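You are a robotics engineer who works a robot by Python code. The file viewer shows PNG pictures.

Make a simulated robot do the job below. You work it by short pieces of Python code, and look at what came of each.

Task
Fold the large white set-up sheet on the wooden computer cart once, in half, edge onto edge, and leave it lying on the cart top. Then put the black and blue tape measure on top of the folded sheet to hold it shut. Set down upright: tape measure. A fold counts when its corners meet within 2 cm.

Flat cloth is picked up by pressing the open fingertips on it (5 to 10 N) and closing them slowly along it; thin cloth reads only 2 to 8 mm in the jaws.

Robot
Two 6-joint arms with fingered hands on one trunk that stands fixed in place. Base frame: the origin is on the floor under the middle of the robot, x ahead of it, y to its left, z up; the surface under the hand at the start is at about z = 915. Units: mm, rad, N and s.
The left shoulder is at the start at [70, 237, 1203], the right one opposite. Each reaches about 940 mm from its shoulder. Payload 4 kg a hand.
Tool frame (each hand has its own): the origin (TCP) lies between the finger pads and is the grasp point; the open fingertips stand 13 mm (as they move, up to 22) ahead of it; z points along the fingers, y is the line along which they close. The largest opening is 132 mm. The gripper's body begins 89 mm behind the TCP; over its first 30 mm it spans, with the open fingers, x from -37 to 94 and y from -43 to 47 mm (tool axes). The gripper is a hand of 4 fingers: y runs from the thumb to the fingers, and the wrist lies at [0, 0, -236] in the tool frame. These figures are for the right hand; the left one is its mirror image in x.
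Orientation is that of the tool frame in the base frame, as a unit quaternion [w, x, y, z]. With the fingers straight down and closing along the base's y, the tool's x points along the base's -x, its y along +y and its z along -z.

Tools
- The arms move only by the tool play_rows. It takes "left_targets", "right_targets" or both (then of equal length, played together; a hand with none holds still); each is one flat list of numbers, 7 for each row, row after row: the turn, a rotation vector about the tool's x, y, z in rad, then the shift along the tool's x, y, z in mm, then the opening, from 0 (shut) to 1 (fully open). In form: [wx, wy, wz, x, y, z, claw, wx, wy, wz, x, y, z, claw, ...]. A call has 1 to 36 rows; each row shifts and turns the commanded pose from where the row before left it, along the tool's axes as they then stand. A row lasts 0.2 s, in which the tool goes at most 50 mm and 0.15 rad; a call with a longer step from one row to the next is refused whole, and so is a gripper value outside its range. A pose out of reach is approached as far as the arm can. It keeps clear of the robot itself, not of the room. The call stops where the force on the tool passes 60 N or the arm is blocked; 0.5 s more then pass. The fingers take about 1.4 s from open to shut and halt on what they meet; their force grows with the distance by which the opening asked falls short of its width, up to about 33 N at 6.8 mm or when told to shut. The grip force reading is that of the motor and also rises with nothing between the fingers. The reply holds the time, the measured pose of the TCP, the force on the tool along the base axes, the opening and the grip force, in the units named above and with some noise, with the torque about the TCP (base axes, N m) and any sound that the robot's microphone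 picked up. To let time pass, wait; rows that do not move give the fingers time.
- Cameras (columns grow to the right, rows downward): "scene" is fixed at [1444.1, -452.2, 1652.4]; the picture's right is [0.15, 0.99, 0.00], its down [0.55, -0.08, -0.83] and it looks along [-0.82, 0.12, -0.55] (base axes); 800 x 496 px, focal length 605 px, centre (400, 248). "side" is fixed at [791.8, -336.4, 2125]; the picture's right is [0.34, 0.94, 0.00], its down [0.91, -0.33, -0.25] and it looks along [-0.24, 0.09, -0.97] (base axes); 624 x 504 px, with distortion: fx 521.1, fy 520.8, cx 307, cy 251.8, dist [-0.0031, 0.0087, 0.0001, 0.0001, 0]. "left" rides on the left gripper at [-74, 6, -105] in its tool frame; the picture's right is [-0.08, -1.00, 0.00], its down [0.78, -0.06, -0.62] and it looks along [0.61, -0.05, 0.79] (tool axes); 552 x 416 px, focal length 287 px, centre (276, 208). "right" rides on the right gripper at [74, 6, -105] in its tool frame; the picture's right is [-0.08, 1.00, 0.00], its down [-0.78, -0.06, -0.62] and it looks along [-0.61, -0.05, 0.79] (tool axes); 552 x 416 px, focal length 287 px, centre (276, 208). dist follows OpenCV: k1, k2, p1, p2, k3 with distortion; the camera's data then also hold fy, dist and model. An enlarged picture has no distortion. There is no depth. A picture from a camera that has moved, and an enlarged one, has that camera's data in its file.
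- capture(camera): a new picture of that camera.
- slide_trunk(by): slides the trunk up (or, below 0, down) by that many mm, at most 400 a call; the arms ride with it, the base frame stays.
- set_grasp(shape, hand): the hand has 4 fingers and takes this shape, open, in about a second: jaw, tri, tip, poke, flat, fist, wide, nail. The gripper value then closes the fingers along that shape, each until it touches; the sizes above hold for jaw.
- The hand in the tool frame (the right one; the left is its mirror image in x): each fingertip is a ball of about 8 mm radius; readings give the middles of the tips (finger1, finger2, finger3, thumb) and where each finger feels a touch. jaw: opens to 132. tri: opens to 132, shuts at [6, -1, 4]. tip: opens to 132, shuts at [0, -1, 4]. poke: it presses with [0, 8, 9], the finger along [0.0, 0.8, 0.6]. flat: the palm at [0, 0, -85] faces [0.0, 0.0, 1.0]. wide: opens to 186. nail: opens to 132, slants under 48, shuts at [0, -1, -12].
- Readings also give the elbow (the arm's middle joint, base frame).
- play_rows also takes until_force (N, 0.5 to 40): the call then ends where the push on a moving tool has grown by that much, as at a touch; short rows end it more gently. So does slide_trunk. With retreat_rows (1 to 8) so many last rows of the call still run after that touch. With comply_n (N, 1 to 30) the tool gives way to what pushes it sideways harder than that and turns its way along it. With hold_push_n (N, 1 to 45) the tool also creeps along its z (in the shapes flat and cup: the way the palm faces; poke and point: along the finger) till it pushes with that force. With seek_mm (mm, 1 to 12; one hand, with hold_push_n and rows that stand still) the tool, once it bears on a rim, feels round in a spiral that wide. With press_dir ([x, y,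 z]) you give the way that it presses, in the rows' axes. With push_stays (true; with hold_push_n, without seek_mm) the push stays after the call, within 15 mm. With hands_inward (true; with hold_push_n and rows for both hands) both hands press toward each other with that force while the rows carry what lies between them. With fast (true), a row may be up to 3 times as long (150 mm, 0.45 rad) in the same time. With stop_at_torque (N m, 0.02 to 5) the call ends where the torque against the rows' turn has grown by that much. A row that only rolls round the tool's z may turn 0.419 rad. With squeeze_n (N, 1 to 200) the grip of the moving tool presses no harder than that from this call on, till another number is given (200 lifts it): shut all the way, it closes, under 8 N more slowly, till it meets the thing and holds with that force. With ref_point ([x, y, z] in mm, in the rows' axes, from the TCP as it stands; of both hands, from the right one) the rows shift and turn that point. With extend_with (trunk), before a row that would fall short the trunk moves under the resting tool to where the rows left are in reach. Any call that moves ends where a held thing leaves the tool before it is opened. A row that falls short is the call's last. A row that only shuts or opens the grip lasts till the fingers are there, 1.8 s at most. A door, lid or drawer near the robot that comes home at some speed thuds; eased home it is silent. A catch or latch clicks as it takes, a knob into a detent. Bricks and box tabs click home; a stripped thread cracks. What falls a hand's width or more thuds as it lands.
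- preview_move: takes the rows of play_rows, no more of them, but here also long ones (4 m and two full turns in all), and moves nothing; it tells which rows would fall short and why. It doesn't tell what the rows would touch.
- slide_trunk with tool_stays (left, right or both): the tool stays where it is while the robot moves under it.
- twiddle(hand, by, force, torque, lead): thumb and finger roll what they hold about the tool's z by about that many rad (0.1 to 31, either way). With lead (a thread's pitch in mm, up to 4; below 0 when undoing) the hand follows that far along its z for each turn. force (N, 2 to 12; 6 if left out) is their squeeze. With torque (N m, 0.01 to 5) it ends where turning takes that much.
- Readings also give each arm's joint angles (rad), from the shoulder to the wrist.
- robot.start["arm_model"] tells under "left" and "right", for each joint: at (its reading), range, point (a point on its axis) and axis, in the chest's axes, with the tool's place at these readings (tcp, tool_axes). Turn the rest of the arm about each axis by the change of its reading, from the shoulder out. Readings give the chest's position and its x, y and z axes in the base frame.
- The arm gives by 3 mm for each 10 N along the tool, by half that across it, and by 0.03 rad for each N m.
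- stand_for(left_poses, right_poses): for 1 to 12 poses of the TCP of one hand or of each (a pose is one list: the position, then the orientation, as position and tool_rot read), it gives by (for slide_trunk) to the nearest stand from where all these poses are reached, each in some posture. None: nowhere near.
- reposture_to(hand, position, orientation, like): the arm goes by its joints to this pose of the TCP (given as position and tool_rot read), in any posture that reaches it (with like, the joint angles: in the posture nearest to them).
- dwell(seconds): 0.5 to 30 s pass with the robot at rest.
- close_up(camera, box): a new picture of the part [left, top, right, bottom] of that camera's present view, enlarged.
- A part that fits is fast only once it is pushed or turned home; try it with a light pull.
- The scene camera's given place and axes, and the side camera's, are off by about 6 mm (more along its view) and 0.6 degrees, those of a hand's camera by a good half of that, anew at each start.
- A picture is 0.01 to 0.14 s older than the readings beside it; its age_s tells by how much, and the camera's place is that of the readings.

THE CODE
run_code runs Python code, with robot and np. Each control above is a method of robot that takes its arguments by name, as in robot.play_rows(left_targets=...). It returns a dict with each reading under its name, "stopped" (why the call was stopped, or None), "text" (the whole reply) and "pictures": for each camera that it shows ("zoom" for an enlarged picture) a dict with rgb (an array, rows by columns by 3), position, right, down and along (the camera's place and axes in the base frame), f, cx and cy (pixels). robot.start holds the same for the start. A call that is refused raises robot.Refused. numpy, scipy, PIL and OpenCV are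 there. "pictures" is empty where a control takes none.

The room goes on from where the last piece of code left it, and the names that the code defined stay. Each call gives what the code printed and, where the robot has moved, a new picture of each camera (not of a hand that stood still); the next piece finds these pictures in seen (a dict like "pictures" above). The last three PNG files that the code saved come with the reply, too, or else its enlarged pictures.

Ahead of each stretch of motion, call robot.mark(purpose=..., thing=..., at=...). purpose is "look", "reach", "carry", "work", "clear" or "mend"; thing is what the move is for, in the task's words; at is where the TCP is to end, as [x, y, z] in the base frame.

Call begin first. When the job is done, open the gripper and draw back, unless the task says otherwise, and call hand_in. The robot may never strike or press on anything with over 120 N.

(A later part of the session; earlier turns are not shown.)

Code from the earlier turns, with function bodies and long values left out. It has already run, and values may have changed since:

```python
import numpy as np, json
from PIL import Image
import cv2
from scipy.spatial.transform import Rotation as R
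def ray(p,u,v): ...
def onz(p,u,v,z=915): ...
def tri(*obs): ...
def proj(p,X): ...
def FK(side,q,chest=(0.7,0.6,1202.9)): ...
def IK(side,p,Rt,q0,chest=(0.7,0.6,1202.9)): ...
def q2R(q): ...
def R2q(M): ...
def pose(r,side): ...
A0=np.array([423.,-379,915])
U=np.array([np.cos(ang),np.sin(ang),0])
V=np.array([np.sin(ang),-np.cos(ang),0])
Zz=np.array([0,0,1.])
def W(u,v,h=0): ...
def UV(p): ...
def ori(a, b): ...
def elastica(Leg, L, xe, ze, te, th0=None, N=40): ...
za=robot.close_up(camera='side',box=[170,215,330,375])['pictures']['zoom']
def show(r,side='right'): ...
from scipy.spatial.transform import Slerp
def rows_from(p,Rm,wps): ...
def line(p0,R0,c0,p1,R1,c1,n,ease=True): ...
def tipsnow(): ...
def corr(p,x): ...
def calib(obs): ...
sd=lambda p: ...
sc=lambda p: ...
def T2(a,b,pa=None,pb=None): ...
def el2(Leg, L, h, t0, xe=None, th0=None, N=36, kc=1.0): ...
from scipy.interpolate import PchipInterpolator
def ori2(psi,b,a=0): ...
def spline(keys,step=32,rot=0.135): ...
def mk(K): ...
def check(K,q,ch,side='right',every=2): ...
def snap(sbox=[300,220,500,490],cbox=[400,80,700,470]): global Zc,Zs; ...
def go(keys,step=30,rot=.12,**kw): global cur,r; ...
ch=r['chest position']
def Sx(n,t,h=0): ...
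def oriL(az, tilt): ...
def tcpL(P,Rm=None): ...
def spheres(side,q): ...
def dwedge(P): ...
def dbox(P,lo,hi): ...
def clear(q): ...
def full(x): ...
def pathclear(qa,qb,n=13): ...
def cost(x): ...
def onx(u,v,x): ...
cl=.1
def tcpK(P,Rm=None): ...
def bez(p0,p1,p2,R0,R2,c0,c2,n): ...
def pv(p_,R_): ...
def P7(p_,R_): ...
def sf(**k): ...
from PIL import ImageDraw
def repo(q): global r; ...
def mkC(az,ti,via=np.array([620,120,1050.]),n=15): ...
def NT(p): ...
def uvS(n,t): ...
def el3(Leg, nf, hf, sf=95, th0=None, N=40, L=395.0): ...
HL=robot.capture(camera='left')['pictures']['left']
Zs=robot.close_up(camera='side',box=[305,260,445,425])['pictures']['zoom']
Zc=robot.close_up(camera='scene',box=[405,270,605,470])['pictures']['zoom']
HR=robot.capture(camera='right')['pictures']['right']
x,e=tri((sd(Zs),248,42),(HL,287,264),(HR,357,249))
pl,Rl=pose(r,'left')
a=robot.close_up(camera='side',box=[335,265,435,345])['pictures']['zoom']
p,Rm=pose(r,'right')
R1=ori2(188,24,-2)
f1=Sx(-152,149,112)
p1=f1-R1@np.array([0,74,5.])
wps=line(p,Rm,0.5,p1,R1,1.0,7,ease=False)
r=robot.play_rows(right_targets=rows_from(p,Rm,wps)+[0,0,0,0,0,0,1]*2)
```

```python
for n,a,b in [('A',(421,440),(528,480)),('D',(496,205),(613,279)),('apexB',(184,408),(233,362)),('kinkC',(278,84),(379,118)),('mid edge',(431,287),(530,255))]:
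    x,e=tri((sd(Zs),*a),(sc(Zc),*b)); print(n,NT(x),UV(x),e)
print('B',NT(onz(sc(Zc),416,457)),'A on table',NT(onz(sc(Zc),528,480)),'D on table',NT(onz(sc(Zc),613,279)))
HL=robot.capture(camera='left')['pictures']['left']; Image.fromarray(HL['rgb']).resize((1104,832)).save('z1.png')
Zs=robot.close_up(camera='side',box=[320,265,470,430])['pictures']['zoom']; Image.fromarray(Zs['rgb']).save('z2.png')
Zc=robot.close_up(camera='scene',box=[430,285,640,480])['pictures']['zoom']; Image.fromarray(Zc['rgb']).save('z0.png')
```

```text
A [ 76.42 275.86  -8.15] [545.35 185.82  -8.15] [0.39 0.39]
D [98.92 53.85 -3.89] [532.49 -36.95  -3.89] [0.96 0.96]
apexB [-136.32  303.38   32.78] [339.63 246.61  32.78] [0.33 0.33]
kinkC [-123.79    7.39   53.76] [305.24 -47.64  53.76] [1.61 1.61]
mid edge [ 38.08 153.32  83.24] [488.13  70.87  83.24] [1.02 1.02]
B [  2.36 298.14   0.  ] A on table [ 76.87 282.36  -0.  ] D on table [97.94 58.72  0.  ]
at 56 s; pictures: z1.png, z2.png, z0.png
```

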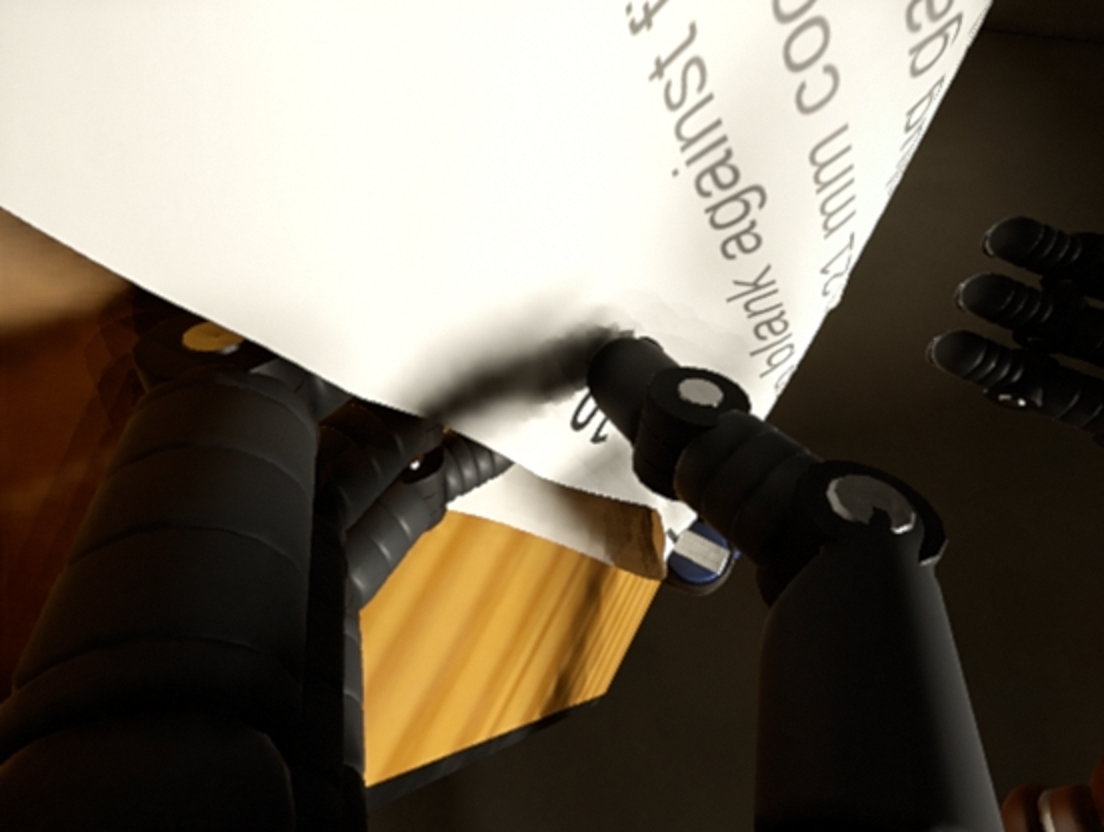

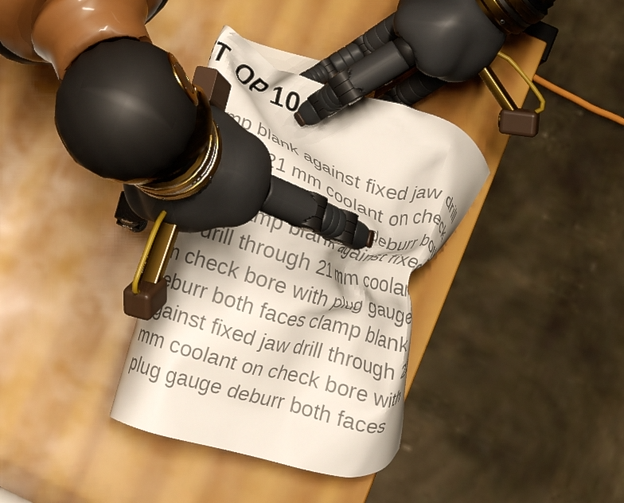

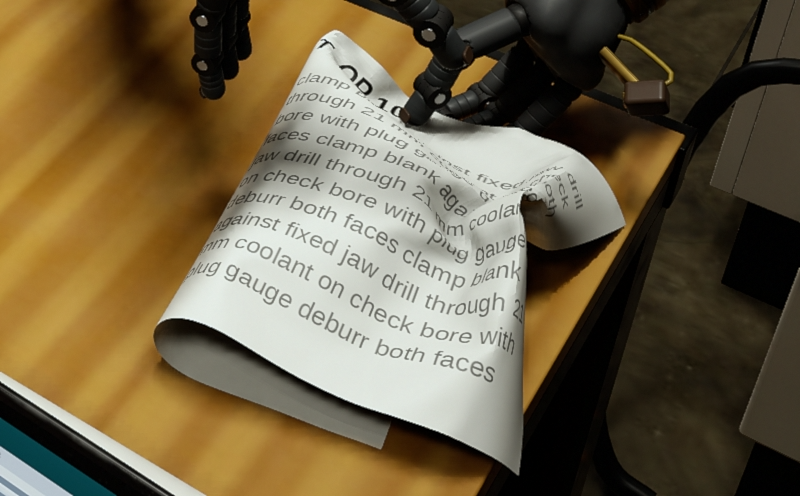

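```python
# flat texture in sheet coordinates: x = mm from the pinched edge, y = mm from edge AB
sc_=2.5
gs,gw=np.meshgrid(np.arange(0,420,1/sc_),np.arange(0,297,1/sc_))
X=A0+(gs[...,None]-1.5)*U+gw[...,None]*V
def projN(p,X):
    d=X-p['position']; z=d@p['along']; return (p['cx']+p['f']*(d@p['right'])/z-.5).astype('f4'),(p['cy']+p.get('fy',p['f'])*(d@p['down'])/z-.5).astype('f4')
tex=cv2.remap(sd(za)['rgb'],*projN(sd(za),X),cv2.INTER_CUBIC)
im=Image.fromarray(np.ascontiguousarray(tex[::-1,:650][:,::-1])); d=ImageDraw.Draw(im)
for s in range(0,260,20): d.line([650-s*sc_,0,650-s*sc_,8],fill='red'); d.text((650-s*sc_-8,10),str(s),fill='red')
for w in range(0,297,20): d.line([0,743-w*sc_,8,743-w*sc_],fill='red'); d.text((10,743-w*sc_-5),str(w),fill='red')
im.save('z1.png')
for n,a,b in [('21 l5',(292,262),(420,193)),('with l6',(309,289),(417,226)),('plug l6',(346,299),(457,254)),('clamp l7',(330,321),(440,273)),('bore l6',(268,277),(372,204)),('faces l7',(280,308),(380,240)),('through l5',(257,254),(373,176))]:
    x,e=tri((sd(Zs),*a),(sc(Zc),*b)); print(n,NT(x),e)
```

```text
21 l5 [-30.93 163.3   67.87] [9.94 9.94]
with l6 [-20.28 179.64  58.82] [3.31 3.31]
plug l6 [  7.36 178.98  46.83] [1.91 1.91]
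clamp l7 [  0.86 196.59  44.1 ] [2.81 2.81]
bore l6 [-50.22 179.16  63.97] [4.18 4.18]
faces l7 [-37.38 197.8   55.77] [2.86 2.86]
through l5 [-58.65 165.14  72.08] [7.98 7.98]
at 56 s; pictures: z1.png
```

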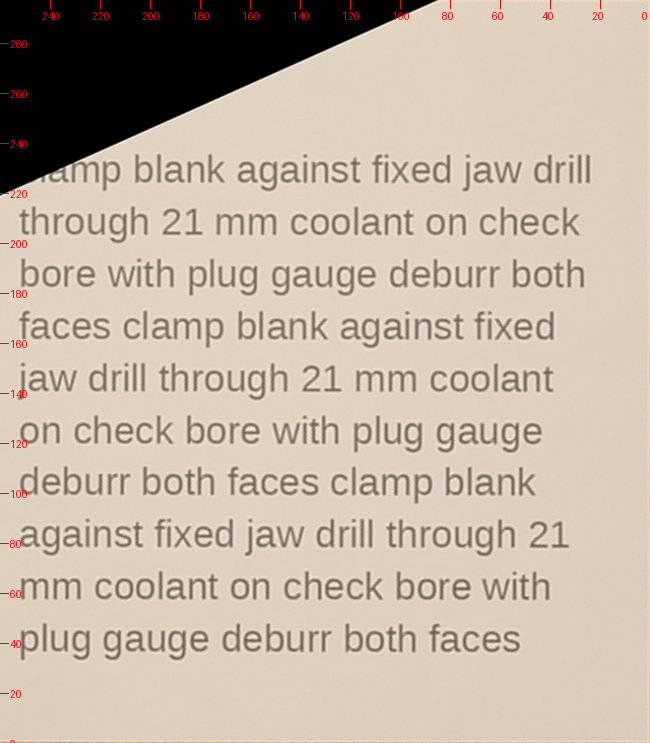

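```python
def fw(n,t,h,b,c,psi=189,a=-2):
    Rm=ori2(psi,b,a); return Sx(n,t,h)-Rm@np.array([0,8+66*c,5.]),Rm,c
def fpath(keys,step=20,rot=.08):
    # keys: (n,t,h,b,claw) of the middle fingertip's centre
    K=np.array(keys,float); d=np.diff(K,axis=0); seg=np.maximum.reduce([np.linalg.norm(d[:,:3],axis=1)/step,np.radians(abs(d[:,3]))/rot,abs(d[:,4])/.12])
    s=np.r_[0,np.cumsum(seg)]; f=PchipInterpolator(s,K); n=int(np.ceil(s[-1]))+1
    v=np.minimum(1,np.minimum((np.arange(n)+.7)/1.7,(n-np.arange(n)-.3)/1.7)); return [fw(*k) for k in f(np.cumsum(v)/v.sum()*s[-1])]
w1=fpath([(-152,149,112,24,1),(-70,150,112,28,.55),(-5,151,88,31,.3),(0,151,62,31,.3)],step=30)
w2=fpath([(0,151,62,31,.3),(-2,151,50,31,.3),(-18,150,40,30,.3),(-50,149,33,27,.3)],step=9)
q=r['right_joint angles']
for p_,R_,c_ in (w1+w2)[::3]: q,e=IK('right',p_,R_,q,ch); print(NT(p_),q,round(e,1))
p,Rm=pose(r,'right'); rows=rows_from(p,Rm,w1+w2); pvw=robot.preview_move(right_targets=rows)['text']; print(pvw)
if pvw.startswith('every'):
    robot.mark(purpose='work',thing='set-up sheet',at=[float(x) for x in fw(-110,147,10,22,.3)[0]])
    r=robot.play_rows(right_targets=rows); show(r); show(r,'left')
    snap([290,240,470,440],[390,240,650,480])
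```

```text
[-82.1  148.03 145.66] [ 0.8   0.02  0.    1.15 -2.79  1.67 -0.9 ] 0.0
[-38.1  148.94 137.93] [ 0.85 -0.03  0.    1.02 -2.8   1.55 -0.91] 0.0
[ 19.87 150.18  94.86] [ 0.95 -0.08  0.    0.68 -2.79  1.26 -0.96] 0.0
[ 19.45 150.18  69.02] [ 0.96 -0.08  0.    0.58 -2.78  1.19 -0.99] 0.0
[ -0.79 149.06  56.51] [ 0.91 -0.06  0.    0.67 -2.78  1.23 -0.99] 0.0
[-24.08 148.42  50.34] [ 0.86 -0.05  0.    0.75 -2.8   1.3  -0.98] 0.0
every row is in reach
right fingertips at the last pose, as now bent (base frame): [[754.0, -192.0, 929.0], [736.0, -179.0, 928.0], [717.0, -166.0, 927.0], [809.0, -68.0, 997.0]]
t 60.3 stopped None uvh [423.62  75.78  52.1 ] z [ 0.3   0.36 -0.89] F [0.3, 0.1, 0.2] T [0.02, -0.02, 0.03] gap 39.4 grip 0.0
  q [0.846, -0.04, 0.0, 0.777, -2.8, 1.312, -0.986] tips [[22.7, 28.5, 5.1], [1.1, 26.5, 5.5], [-23.4, 26.7, 5.5], [-0.1, -29.0, 2.7]] chest [-0.3, -0.2, 1402.7]
t 60.3 stopped None uvh [396.53 -25.71  28.8 ] z [ 0.15 -0.82 -0.55] F [-1.3, -1.1, 6.3] T [0.13, 0.05, 0.01] gap 12.6 grip 0.1
  q [0.672, -0.188, 0.0, 0.766, -2.29, 1.241, -1.503] tips [[-22.9, 15.1, 5.7], [-0.4, 16.2, 4.1], [23.3, 15.4, 5.4], [0.2, -16.1, 4.6]] chest [-0.3, -0.2, 1402.7]
at 60 s; pictures: scene, right, side, z2.png, z0.png
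```

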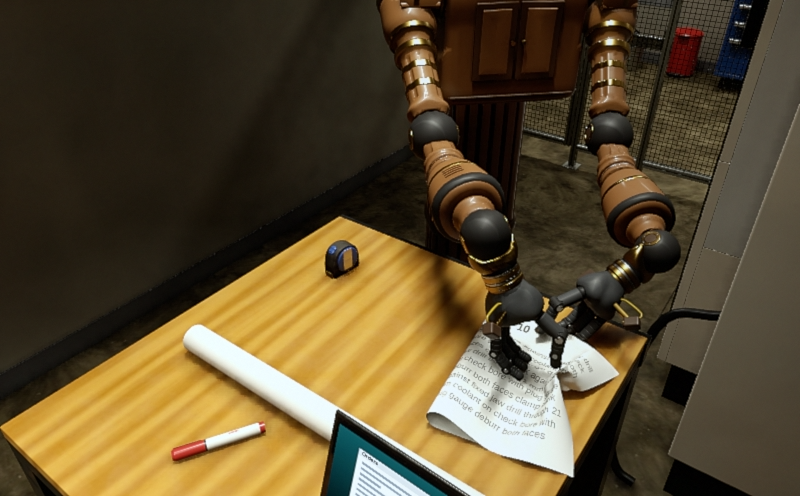

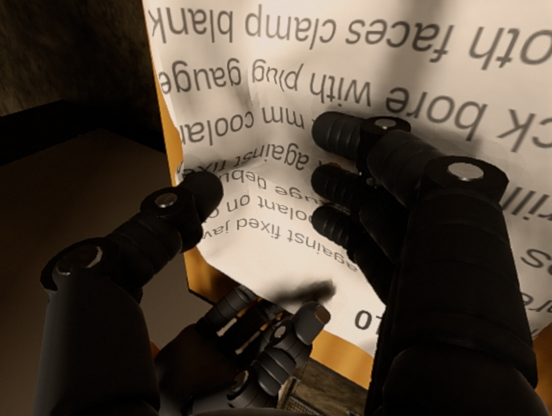

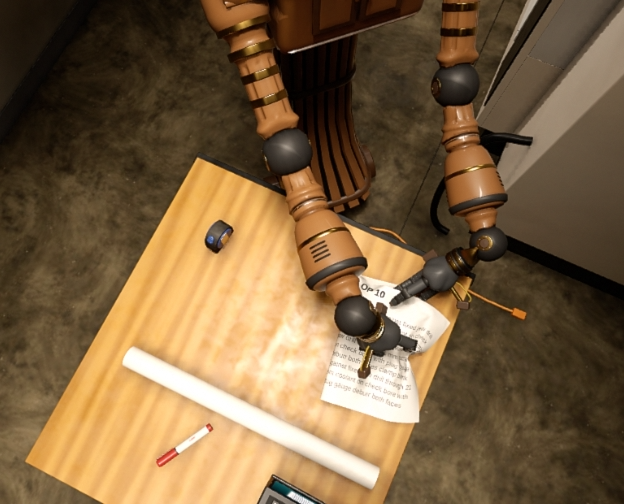

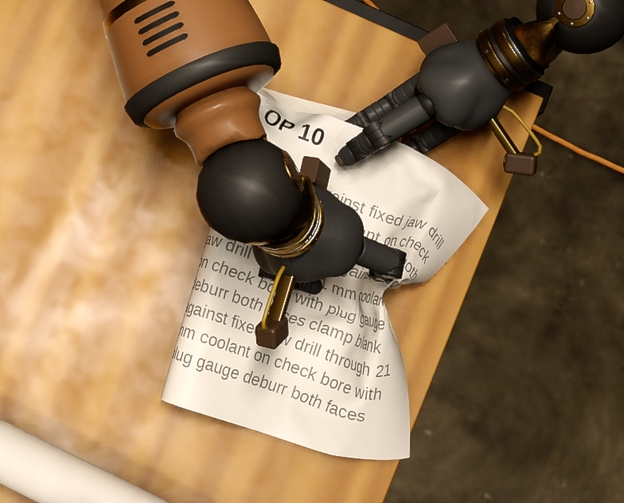

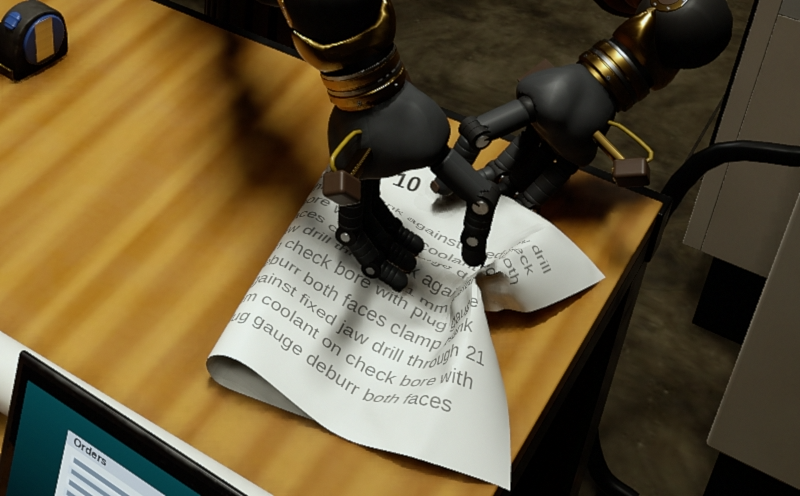

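```python
for n,a,b in [('A',(410,458),(510,490)),('D',(488,208),(605,278)),('apexB',(162,400),(206,365)),('ridge',(385,289),(476,279))]:
    x,e=tri((sd(Zs),*a),(sc(Zc),*b)); print(n,NT(x),UV(x),e)
HR=seen['right'] if False else robot.capture(camera='right')['pictures']['right']; Image.fromarray(HR['rgb']).resize((1104,832)).save('z1.png')
Zs=robot.close_up(camera='side',box=[380,305,460,390])['pictures']['zoom']; Image.fromarray(Zs['rgb']).save('z2.png')
Zc=robot.close_up(camera='scene',box=[520,340,630,425])['pictures']['zoom']; Image.fromarray(Zc['rgb']).save('z0.png')
```

```text
A [ 67.99 293.59  -2.51] [539.83 204.66  -2.51] [0.53 0.53]
D [92.26 58.85 -1.26] [526.7  -30.97  -1.26] [0.38 0.38]
apexB [-156.82  302.38   18.19] [319.23 248.86  18.19] [0.55 0.55]
ridge [  5.29 161.88  51.74] [457.1   84.51  51.74] [1.83 1.83]
at 60 s; pictures: z1.png, z2.png, z0.png
```

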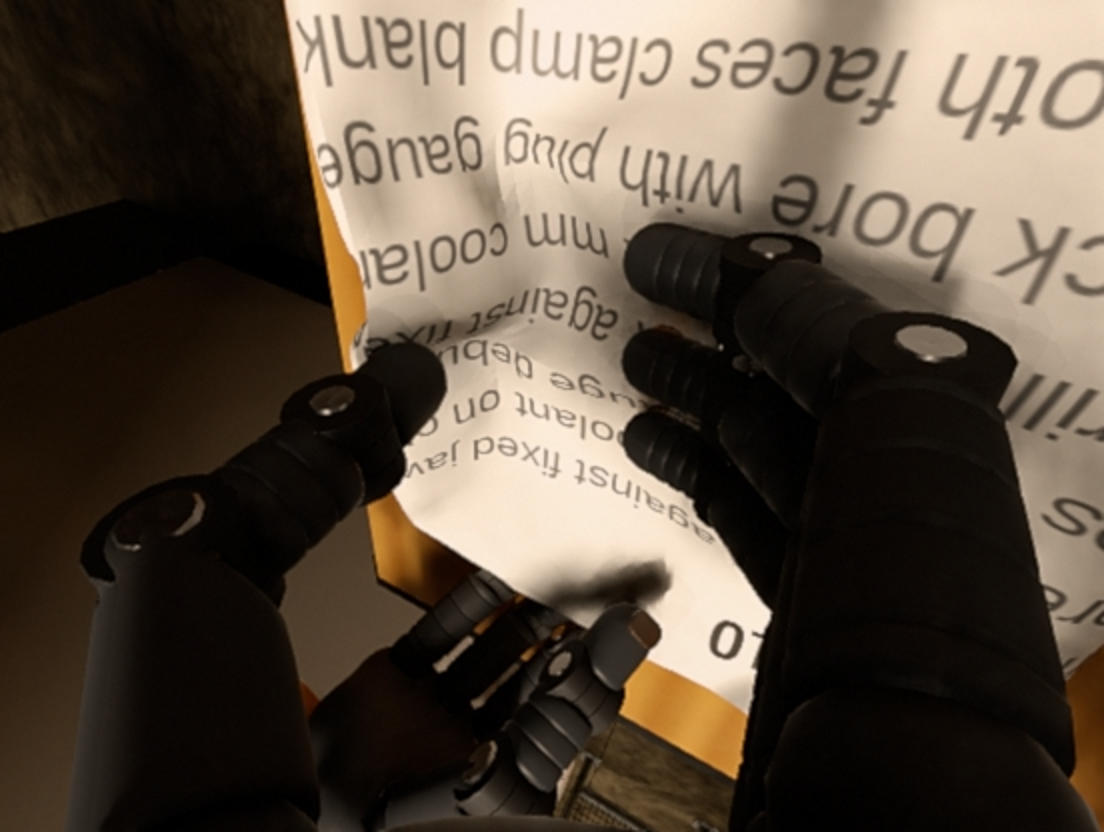

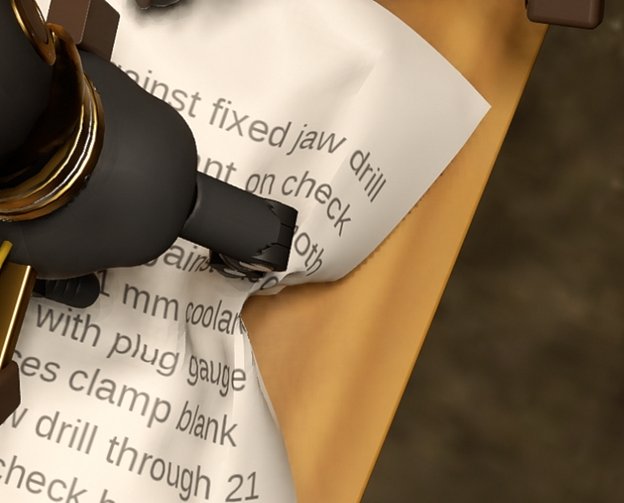

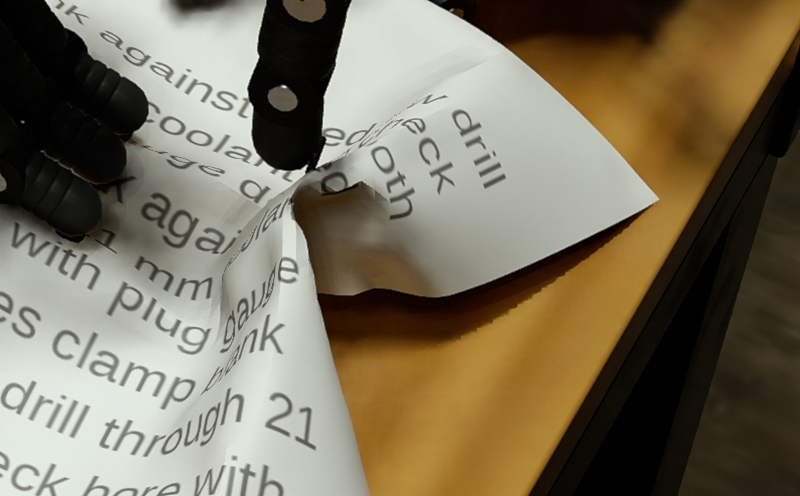

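```python
w2=fpath([(-50,149,33,27,.3),(-70,148,23,24,.33),(-95,147,15,22,.36)],step=8)
p,Rm=pose(r,'right'); rows=rows_from(p,Rm,w2); pvw=robot.preview_move(right_targets=rows)['text']; print(pvw)
q=r['right_joint angles']
for p_,R_,c_ in w2[::2]: q,e=IK('right',p_,R_,q,ch); print(NT(p_),q,round(e,1))
if pvw.startswith('every'):
    r=robot.play_rows(right_targets=rows); show(r); show(r,'left')
    snap([290,240,470,440],[390,240,650,480])
```

```text
every row is in reach
right fingertips at the last pose, as now bent (base frame): [[751.0, -192.0, 931.0], [733.0, -178.0, 931.0], [714.0, -165.0, 931.0], [761.0, -136.0, 954.0]]
[-29.66 148.26  48.51] [ 0.85 -0.04  0.    0.76 -2.81  1.31 -0.98] 0.0
[-40.64 147.69  41.74] [ 0.85 -0.04  0.    0.77 -2.83  1.34 -0.98] 0.0
[-52.38 147.15  36.44] [ 0.83 -0.03  0.    0.79 -2.85  1.36 -0.98] 0.0
[-64.79 146.66  32.24] [ 0.81 -0.02  0.    0.82 -2.85  1.39 -0.98] 0.0
t 62.3 stopped None uvh [380.86  80.9   31.8 ] z [ 0.23  0.3  -0.93] F [0.3, 0.0, 0.9] T [0.0, 0.05, 0.02] gap 46.8 grip 0.2
  q [0.799, -0.014, 0.0, 0.838, -2.85, 1.4, -0.981] tips [[23.0, 31.2, 4.9], [0.0, 32.1, 5.2], [-22.9, 30.7, 5.1], [0.0, -32.5, 2.4]] chest [-0.3, -0.2, 1402.7]
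t 62.3 stopped None uvh [396.46 -25.64  28.9 ] z [ 0.15 -0.83 -0.55] F [-0.7, -1.2, 6.2] T [0.17, 0.07, 0.02] gap 12.7 grip 0.0
  q [0.672, -0.188, 0.0, 0.766, -2.29, 1.243, -1.503] tips [[-22.9, 15.1, 5.7], [-0.5, 16.0, 6.6], [23.3, 15.4, 5.4], [0.2, -16.1, 4.6]] chest [-0.3, -0.2, 1402.7]
at 62 s; pictures: scene, right, side, z2.png, z0.png
```

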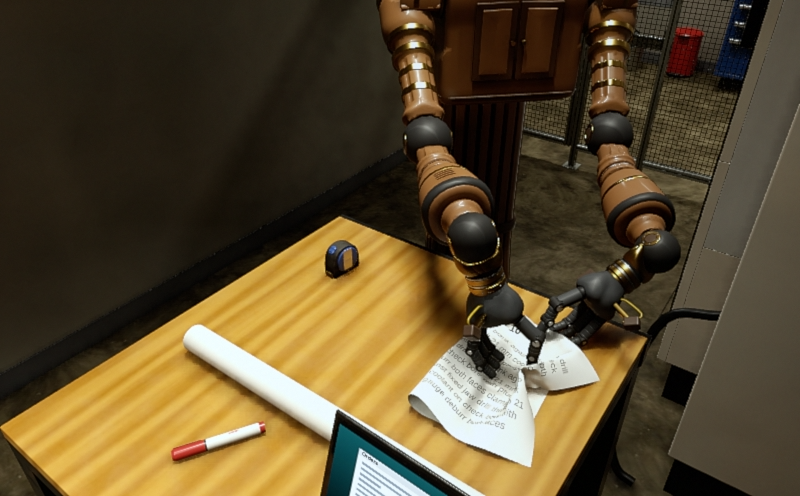

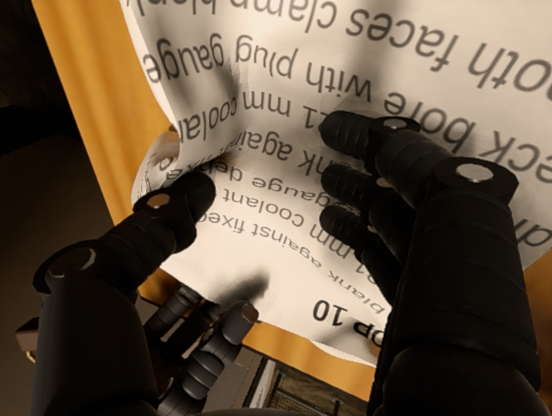

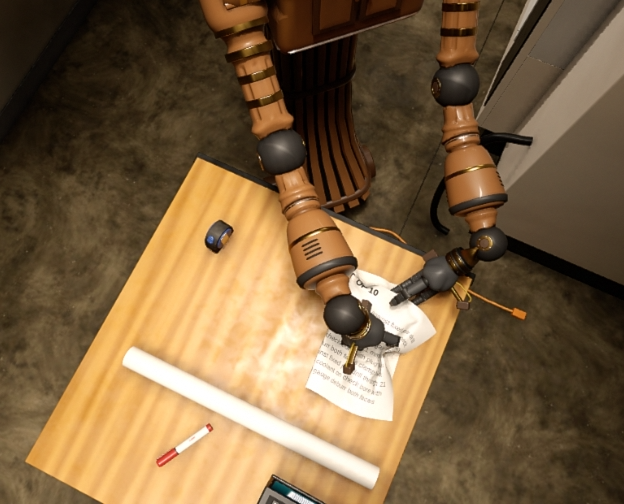

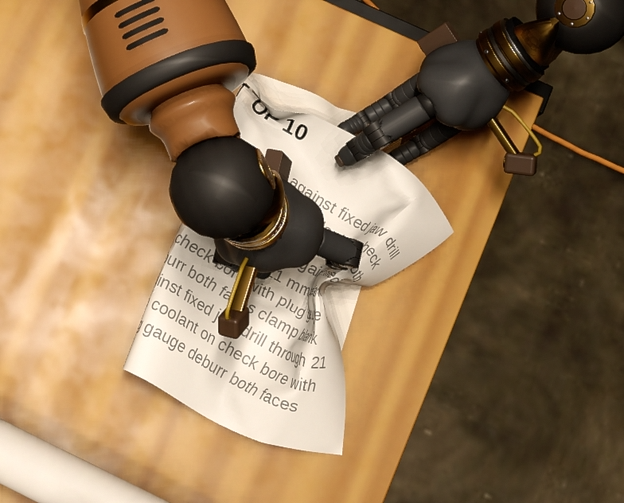

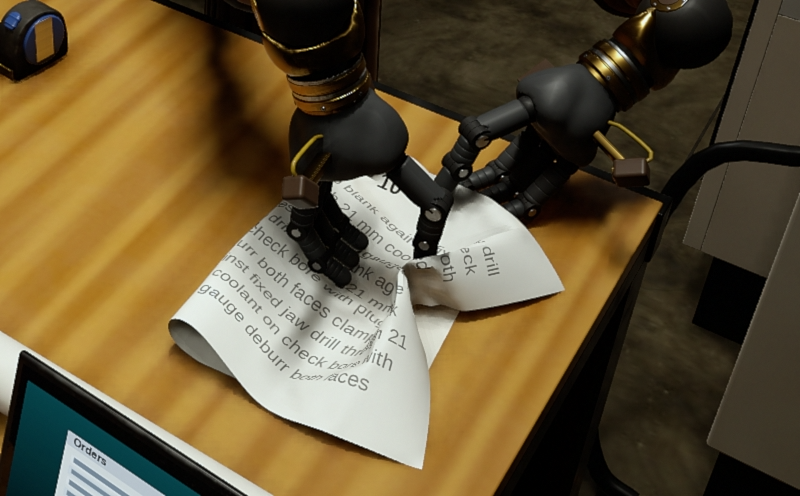

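```python
for n,a,b in [('A',(342,455),(421,469)),('D',(454,233),(564,290)),('apexB',(123,368),(168,327)),('ridge',(318,284),(402,266)),('base edge',(358,290),(459,312))]:
    x,e=tri((sd(Zs),*a),(sc(Zc),*b)); print(n,NT(x),UV(x),e)
print('base edge',NT(onz(sc(Zc),459,312)),NT(onz(sc(Zc),430,366)))
HL=robot.capture(camera='left')['pictures']['left']; Image.fromarray(HL['rgb']).resize((1104,832)).save('z1.png')
Zs=robot.close_up(camera='side',box=[345,265,455,385])['pictures']['zoom']; Image.fromarray(Zs['rgb']).save('z2.png')
Zc=robot.close_up(camera='scene',box=[490,325,610,425])['pictures']['zoom']; Image.fromarray(Zc['rgb']).save('z0.png')
```

```text
A [  8.84 306.64   0.79] [483.48 226.89   0.79] [0.53 0.53]
D [65.29 90.18  1.55] [505.02   4.23   1.55] [0.9 0.9]
apexB [-196.66  284.84   22.2 ] [277.11 237.84  22.2 ] [0.23 0.23]
ridge [-50.63 172.26  50.08] [403.52 103.6   50.08] [0.54 0.54]
base edge [ -6.77 163.29  11.93] [445.41  87.81  11.93] [2.83 2.83]
base edge [ -5.61 150.1    0.  ] [-11.21 213.87  -0.  ]
at 62 s; pictures: z1.png, z2.png, z0.png
```

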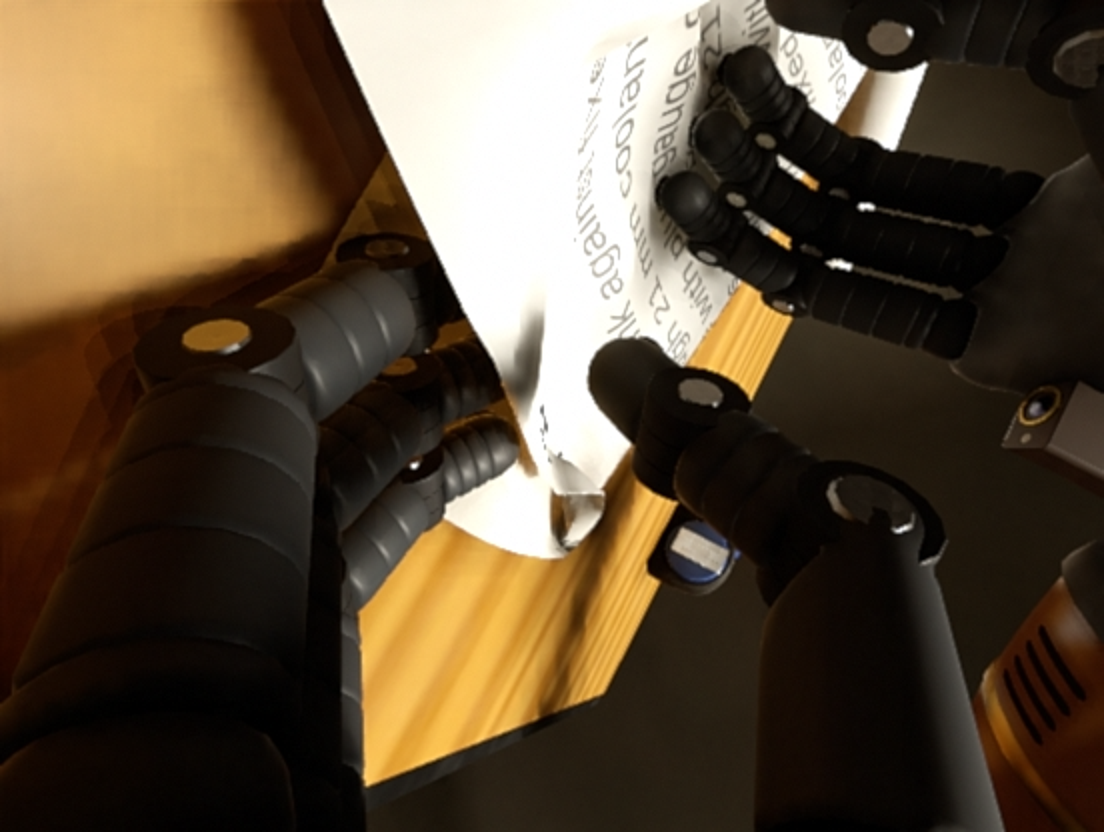

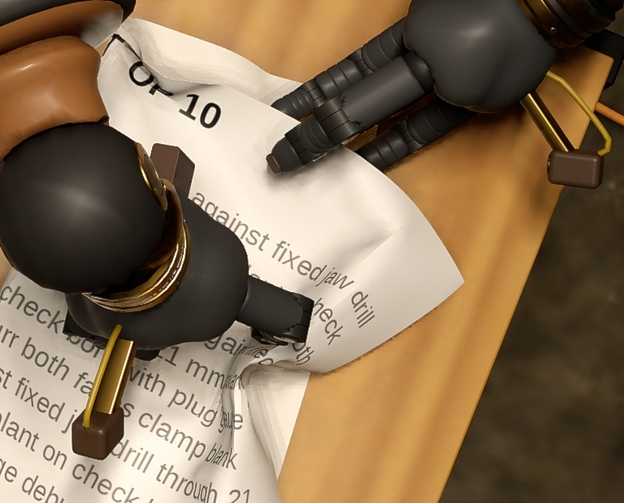

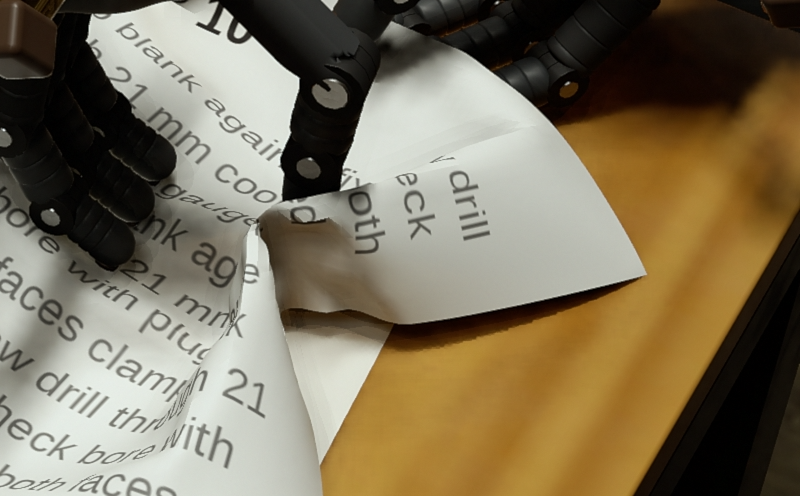

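```python
p,Rm=pose(r,'right'); f0=NT(p+Rm@np.array(r['right_fingertips'][1])); print(f0)
wps=[(p,Rm,.36)]*2
for i in range(1,8):
    s=i/7; wps.append(fw(f0[0]+(-140-f0[0])*s,f0[1]+(128-f0[1])*s,f0[2],22+1*s,.36,psi=189+10*s,a=-2))
rows=rows_from(p,Rm,wps); pvw=robot.preview_move(right_targets=rows)['text']; print(pvw)
if pvw.startswith('every'):
    r=robot.play_rows(right_targets=rows,hold_push_n=3,press_dir=[float(x) for x in Rm.T@-Zz]); show(r); show(r,'left')
    p,Rm=pose(r,'right'); print([NT(p+Rm@np.array(t)) for t in r['right_fingertips']])
    snap([280,240,460,440],[380,240,640,480])
```

```text
[-97.27 146.83  15.02]
every row is in reach
right fingertips at the last pose, as now bent (base frame): [[711.0, -215.0, 932.0], [690.0, -206.0, 929.0], [670.0, -195.0, 927.0], [714.0, -152.0, 956.0]]
t 64.6 stopped None uvh [335.56  62.69  28.  ] z [ 0.25  0.31 -0.92] F [2.1, 1.3, 3.7] T [-0.03, 0.05, -0.03] gap 46.2 grip 0.1
  q [0.611, 0.028, 0.0, 1.141, -2.805, 1.499, -1.138] tips [[23.0, 31.2, 4.9], [-0.6, 31.0, 4.8], [-22.6, 27.8, 4.9], [0.0, -32.5, 2.4]] chest [-0.5, 0.2, 1402.8]
t 64.6 stopped None uvh [396.68 -25.99  28.9 ] z [ 0.15 -0.83 -0.55] F [-1.0, -0.1, 5.3] T [0.14, 0.09, 0.03] gap 12.5 grip 0.0
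  q [0.672, -0.188, 0.0, 0.764, -2.288, 1.241, -1.504] tips [[-22.9, 15.1, 5.7], [-0.5, 16.0, 6.6], [23.3, 15.4, 5.4], [0.2, -16.1, 4.6]] chest [-0.5, 0.2, 1402.8]
[array([-134.01,  149.55,   13.78]), array([-137.58,  126.31,   11.7 ]), array([-138.1 ,  104.11,   10.72]), array([-80.89, 115.27,  38.2 ])]
at 65 s; pictures: scene, right, side, z2.png, z0.png
```

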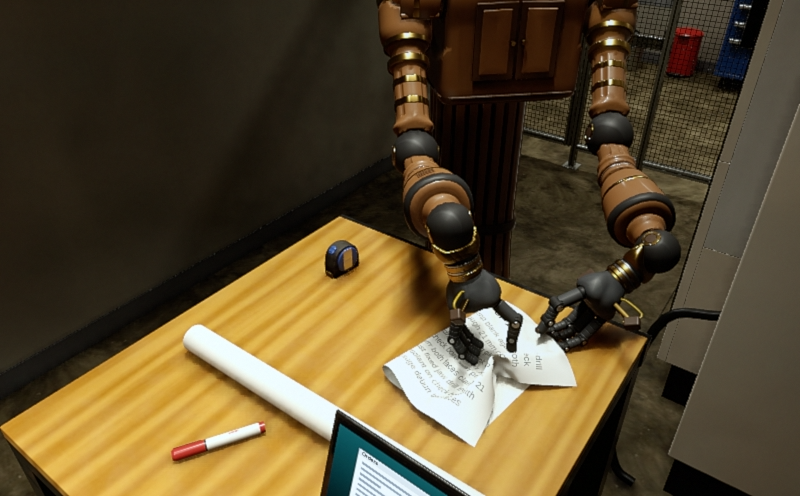

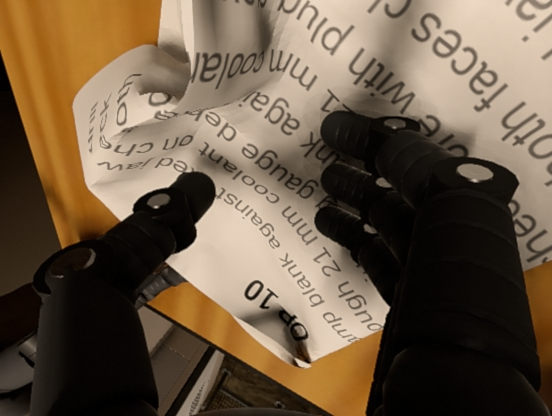

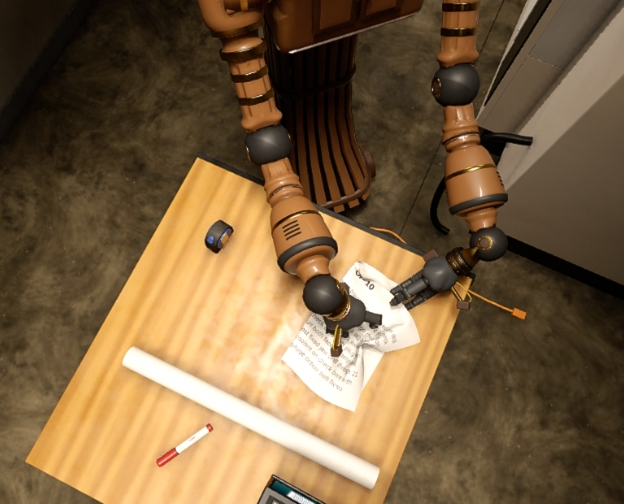

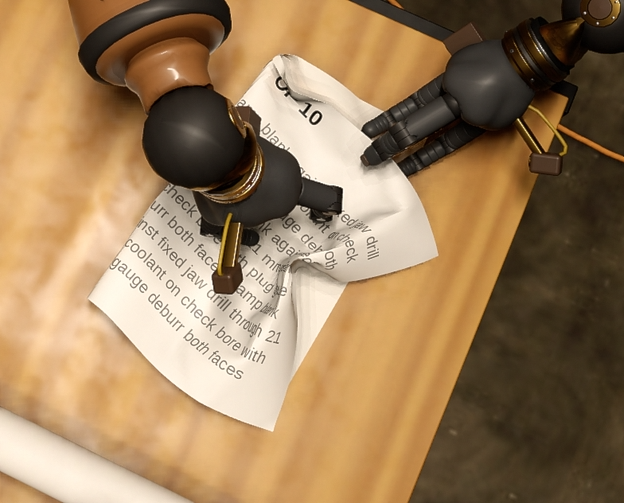

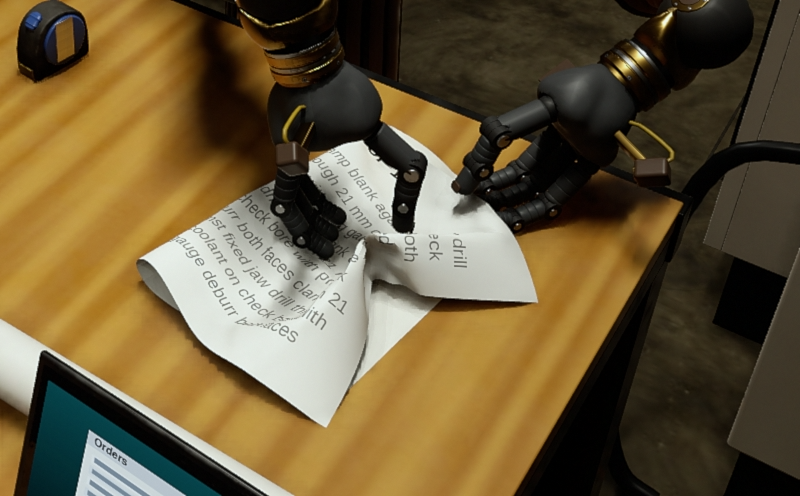

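```python
for n,a,b in [('A',(274,431),(327,427)),('D',(438,256),(538,302)),('apexB',(89,299),(137,264)),('ridge',(292,263),(364,243)),('kinkC',(280,55),(392,128))]:
    x,e=tri((sd(Zs),*a),(sc(Zc),*b)); print(n,NT(x),UV(x),e)
e1,e2=onz(sc(Zc),441,299),onz(sc(Zc),355,384); print('base edge',NT(e1),NT(e2),NT(onz(sd(Zs),347,283)),NT(onz(sd(Zs),292,378)))
HL=robot.capture(camera='left')['pictures']['left']; Image.fromarray(HL['rgb']).resize((1104,832)).save('z1.png')
Zs=robot.close_up(camera='side',box=[335,255,445,375])['pictures']['zoom']; Image.fromarray(Zs['rgb']).save('z2.png')
Zc=robot.close_up(camera='scene',box=[455,300,595,450])['pictures']['zoom']; Image.fromarray(Zc['rgb']).save('z0.png')
```

```text
A [-75.09 308.18   0.37] [400.84 241.67   0.37] [0.39 0.39]
D [ 33.77 120.25   1.44] [478.65  38.91   1.44] [0.23 0.23]
apexB [-263.46  240.94   20.19] [204.22 205.04  20.19] [0.49 0.49]
ridge [-98.85 166.43  48.9 ] [354.99 105.45  48.9 ] [1.56 1.56]
kinkC [-143.54  -26.38   11.59] [280.39 -77.87  11.59] [7.36 7.36]
base edge [-37.03 150.03   0.  ] [-70.4  262.17  -0.  ] [-40.87 165.31   0.  ] [-69.84 259.73   0.  ]
at 65 s; pictures: z1.png, z2.png, z0.png
```

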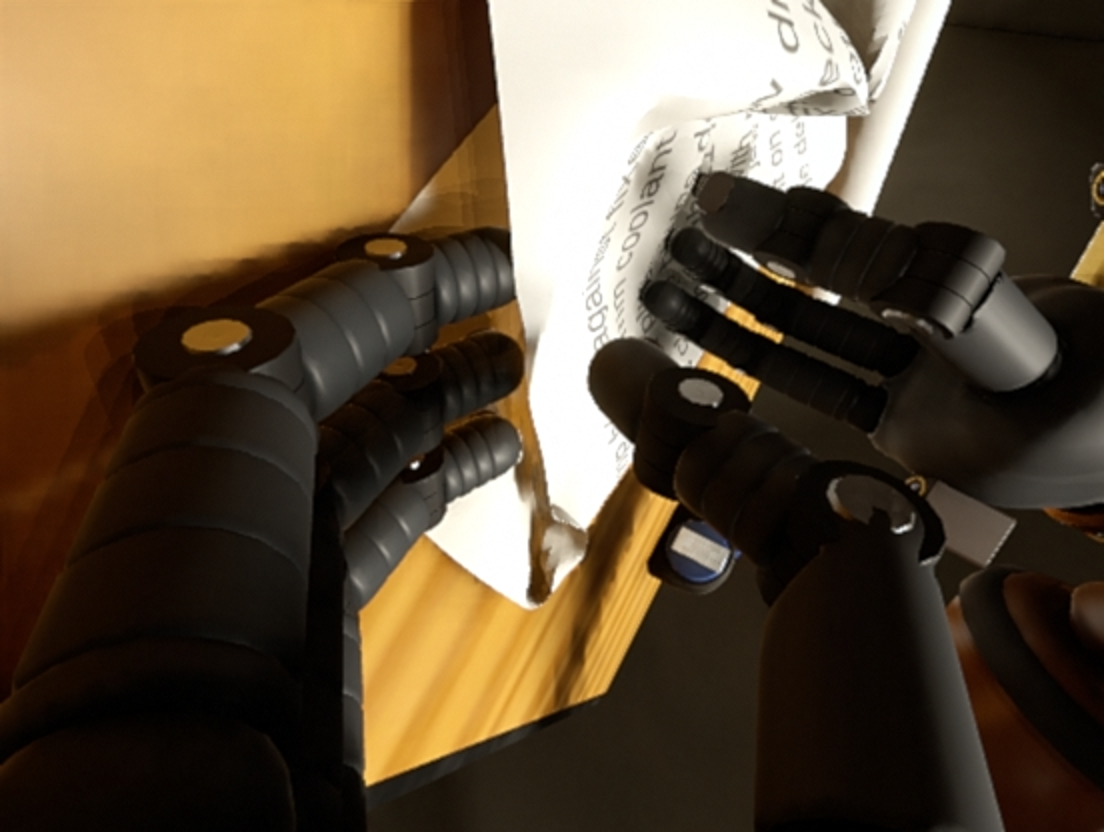

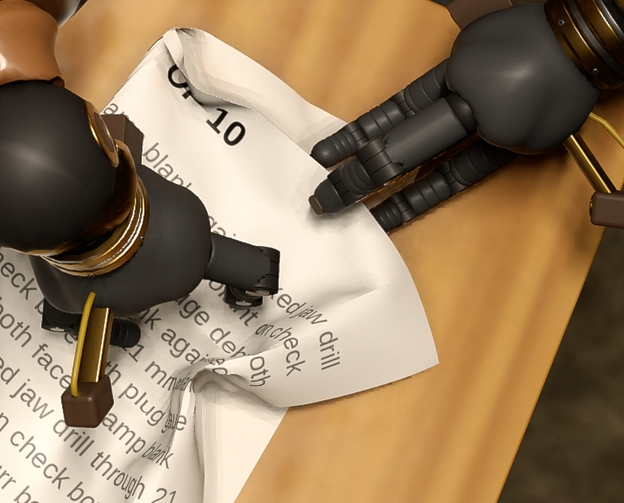

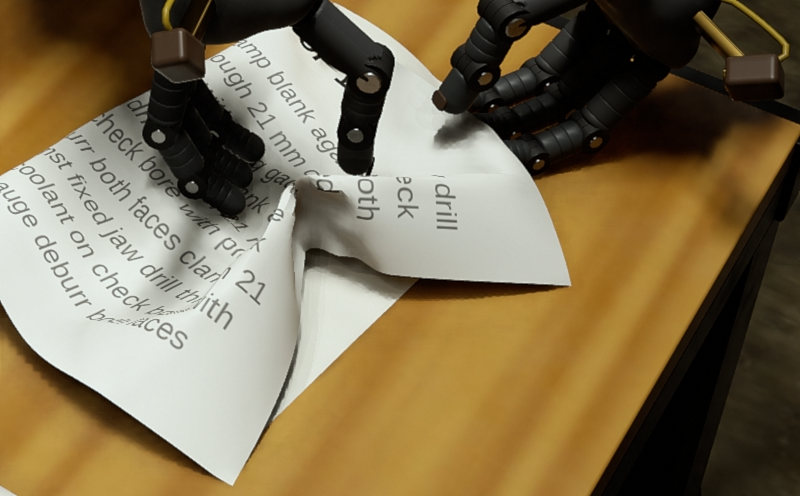

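```python
def oriT(dirdeg,tilt,roll=0):
    # right hand, fingers pointing toward base azimuth dirdeg, finger row lowest and level
    M=oriL(dirdeg+180,tilt); return M@R.from_rotvec([0,np.radians(roll),0]).as_matrix()
def oriLr(az,tilt,roll): return oriL(az,tilt)@R.from_rotvec([0,np.radians(roll),0]).as_matrix()
p,Rm=pose(r,'right'); ftip=np.array([0,31.,5]); P=p+Rm@ftip
Rn=oriT(64,22); print(np.degrees(R.from_matrix(Rm.T@Rn).as_rotvec()), IK('right',P-Rn@ftip,Rn,r['right_joint angles'],ch))
cL=.85; F1=np.array([-23,8+66*cL,5.])
def lw(P,az,tilt=62,roll=None,c=cL):
    # front finger of the left hand at P; the row is tipped so that this finger is lowest
    roll=10 if roll is None else roll
    M=oriL(az,tilt); d=np.array([np.cos(np.radians(az)),np.sin(np.radians(az)),0]); M2=R.from_rotvec(d*np.radians(roll)).as_matrix()@M
    return np.array(P)-M2@np.array([-23,8+66*c,5.]),M2,c
for P_,az in [(Sx(0,118,45),118),(Sx(0,118,9),118),(Sx(5,70,9),108),(Sx(-18,29,9),100)]:
    p_,R_,c_=lw(P_,az); print([NT(p_+R_@np.array([x,8+66*cL,5])) for x in (-23,0,23)],IK('left',p_,R_,r['left_joint angles'],ch))
```

```text
[-0.57 -4.93  2.43] (array([ 0.69,  0.04,  0.  ,  1.02, -2.76,  1.54, -1.12]), np.float64(2.7179615488557923e-13))
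[array([ -0., 118.,  45.]), array([-20.13, 107.61,  48.99]), array([-40.26,  97.23,  52.99])] (array([ 0.86, -0.24,  0.  ,  0.59, -2.24,  0.99, -1.18]), np.float64(3.586537460083105e-11))
[array([ -0., 118.,   9.]), array([-20.13, 107.61,  12.99]), array([-40.26,  97.23,  16.99])] (array([ 1.02, -0.23,  0.  ,  0.18, -2.03,  0.85, -1.45]), np.float64(0.15073580635438721))
[array([ 5., 70.,  9.]), array([-13.02,  56.28,  12.99]), array([-31.04,  42.55,  16.99])] (array([ 0.81, -0.18,  0.  ,  0.58, -2.15,  1.17, -1.35]), np.float64(1.0811846581881994e-12))
[array([-18.,  29.,   9.]), array([-33.93,  12.9 ,  12.99]), array([-49.87,  -3.2 ,  16.99])] (array([ 0.68, -0.17,  0.  ,  0.81, -2.18,  1.36, -1.34]), np.float64(7.617708913793555e-13))
at 65 s; pictures: none, as the robot has not moved
```

```python
wps=line(p,Rm,.36,P-Rn@ftip,Rn,.36,2,ease=False); wps+=[wps[-1]]*3
r=robot.play_rows(right_targets=rows_from(p,Rm,wps),hold_push_n=9,press_dir=[float(x) for x in Rm.T@-Zz],push_stays=True); show(r)
p,Rm=pose(r,'right'); print([NT(p+Rm@np.array(t)) for t in r['right_fingertips']])
def through(p0,R0,c0,keys,step=22,rot=.1,dc=.12):
    # smooth rows through key poses (p,R,c)
    Ps=np.array([p0]+[k[0] for k in keys]); Rs=R.from_matrix([R0]+[k[1] for k in keys]); cs=np.array([c0]+[k[2] for k in keys],float)
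    seg=np.maximum.reduce([np.linalg.norm(np.diff(Ps,axis=0),axis=1)/step,(Rs[:-1].inv()*Rs[1:]).magnitude()/rot,abs(np.diff(cs))/dc])+1e-3
    s=np.r_[0,np.cumsum(seg)]; n=int(np.ceil(s[-1]))+1
    v=np.minimum(1,np.minimum((np.arange(n)+.7)/1.7,(n-np.arange(n)-.3)/1.7)); t=np.minimum(np.cumsum(v)/v.sum()*s[-1],s[-1])
    return list(zip(PchipInterpolator(s,Ps)(t),Slerp(s,Rs)(t).as_matrix(),np.clip(np.interp(t,s,cs),0,1)))
pl,Rl=pose(r,'left'); dL=np.array([np.cos(np.radians(100)),np.sin(np.radians(100)),0])
keysL=[(pl+6*Zz+4*dL,Rl,cl),(pl+14*Zz+28*dL,Rl,cl),lw(Sx(12,40,55),108,60,6,.45),lw(Sx(2,116,50),126)]
wL=through(pl,Rl,cl,keysL); ext=[lw(Sx(0,118,9),126),lw(Sx(5,95,9),118),lw(Sx(3,65,9),110),lw(Sx(-18,29,9),100)]
q=r['left_joint angles']
for p_,R_,c_ in wL+ext: q,e=IK('left',p_,R_,q,ch); print(NT(p_+R_@np.array([-23,8+66*c_,5])),round(c_,2),q,round(e,1))
print(robot.preview_move(left_targets=rows_from(pl,Rl,wL+ext))['text'])
```

```text
t 66.1 stopped None uvh [336.45  63.77  25.5 ] z [ 0.17  0.33 -0.93] F [2.3, 1.7, 7.9] T [-0.1, 0.18, 0.01] gap 46.7 grip 0.0
  q [0.688, 0.04, 0.0, 1.014, -2.77, 1.536, -1.121] tips [[23.0, 31.2, 4.9], [-0.6, 31.0, 4.8], [-23.2, 31.9, 5.0], [0.0, -32.5, 2.4]] chest [-2.1, 0.5, 1403.3]
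[array([-133.96,  149.22,    9.49]), array([-137.37,  125.87,    9.58]), array([-141.53,  103.64,    8.98]), array([-79.84, 117.62,  35.28])]
[-14.16  52.84  20.66] 0.1 [ 0.65 -0.18  0.    0.82 -2.29  1.27 -1.48] 0.0
[ 1.76 37.08 27.25] 0.1 [ 0.62 -0.15  0.    0.9  -2.28  1.32 -1.46] 0.0
[ 5.21 35.26 35.37] 0.21 [ 0.6  -0.15  0.    0.96 -2.27  1.33 -1.38] 0.0
[ 9.  36.9 48.6] 0.33 [ 0.6  -0.16  0.    1.01 -2.27  1.33 -1.28] 0.0
[12.11 40.16 55.07] 0.45 [ 0.61 -0.16  0.    1.03 -2.27  1.32 -1.21] 0.0
[13.43 47.99 56.43] 0.54 [ 0.6  -0.18  0.    1.05 -2.29  1.26 -1.14] 0.0
[12.24 62.1  56.68] 0.63 [ 0.62 -0.21  0.    1.03 -2.32  1.19 -1.09] 0.0
[ 9.03 81.5  55.36] 0.72 [ 0.65 -0.23  0.    0.97 -2.35  1.1  -1.04] 0.0
[  4.28 105.21  52.05] 0.81 [ 0.71 -0.26  0.    0.87 -2.38  0.99 -1.  ] 0.0
[  2. 116.  50.] 0.85 [ 0.74 -0.28  0.    0.81 -2.38  0.94 -0.99] 0.0
[ -0. 118.   9.] 0.85 [ 0.78 -0.26  0.    0.61 -2.27  0.83 -1.14] 0.0
[ 5. 95.  9.] 0.85 [ 0.78 -0.22  0.    0.63 -2.2   0.99 -1.23] 0.0
[ 3. 65.  9.] 0.85 [ 0.74 -0.18  0.    0.7  -2.18  1.17 -1.29] 0.0
[-18.  29.   9.] 0.85 [ 0.68 -0.17  0.    0.81 -2.18  1.36 -1.34] 0.0
every row is in reach
left fingertips at the last pose, as now bent (base frame): [[690.0, -74.0, 964.0], [668.0, -77.0, 970.0], [645.0, -81.0, 974.0], [675.0, -89.0, 996.0]]
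at 66 s; pictures: scene, right, side
```

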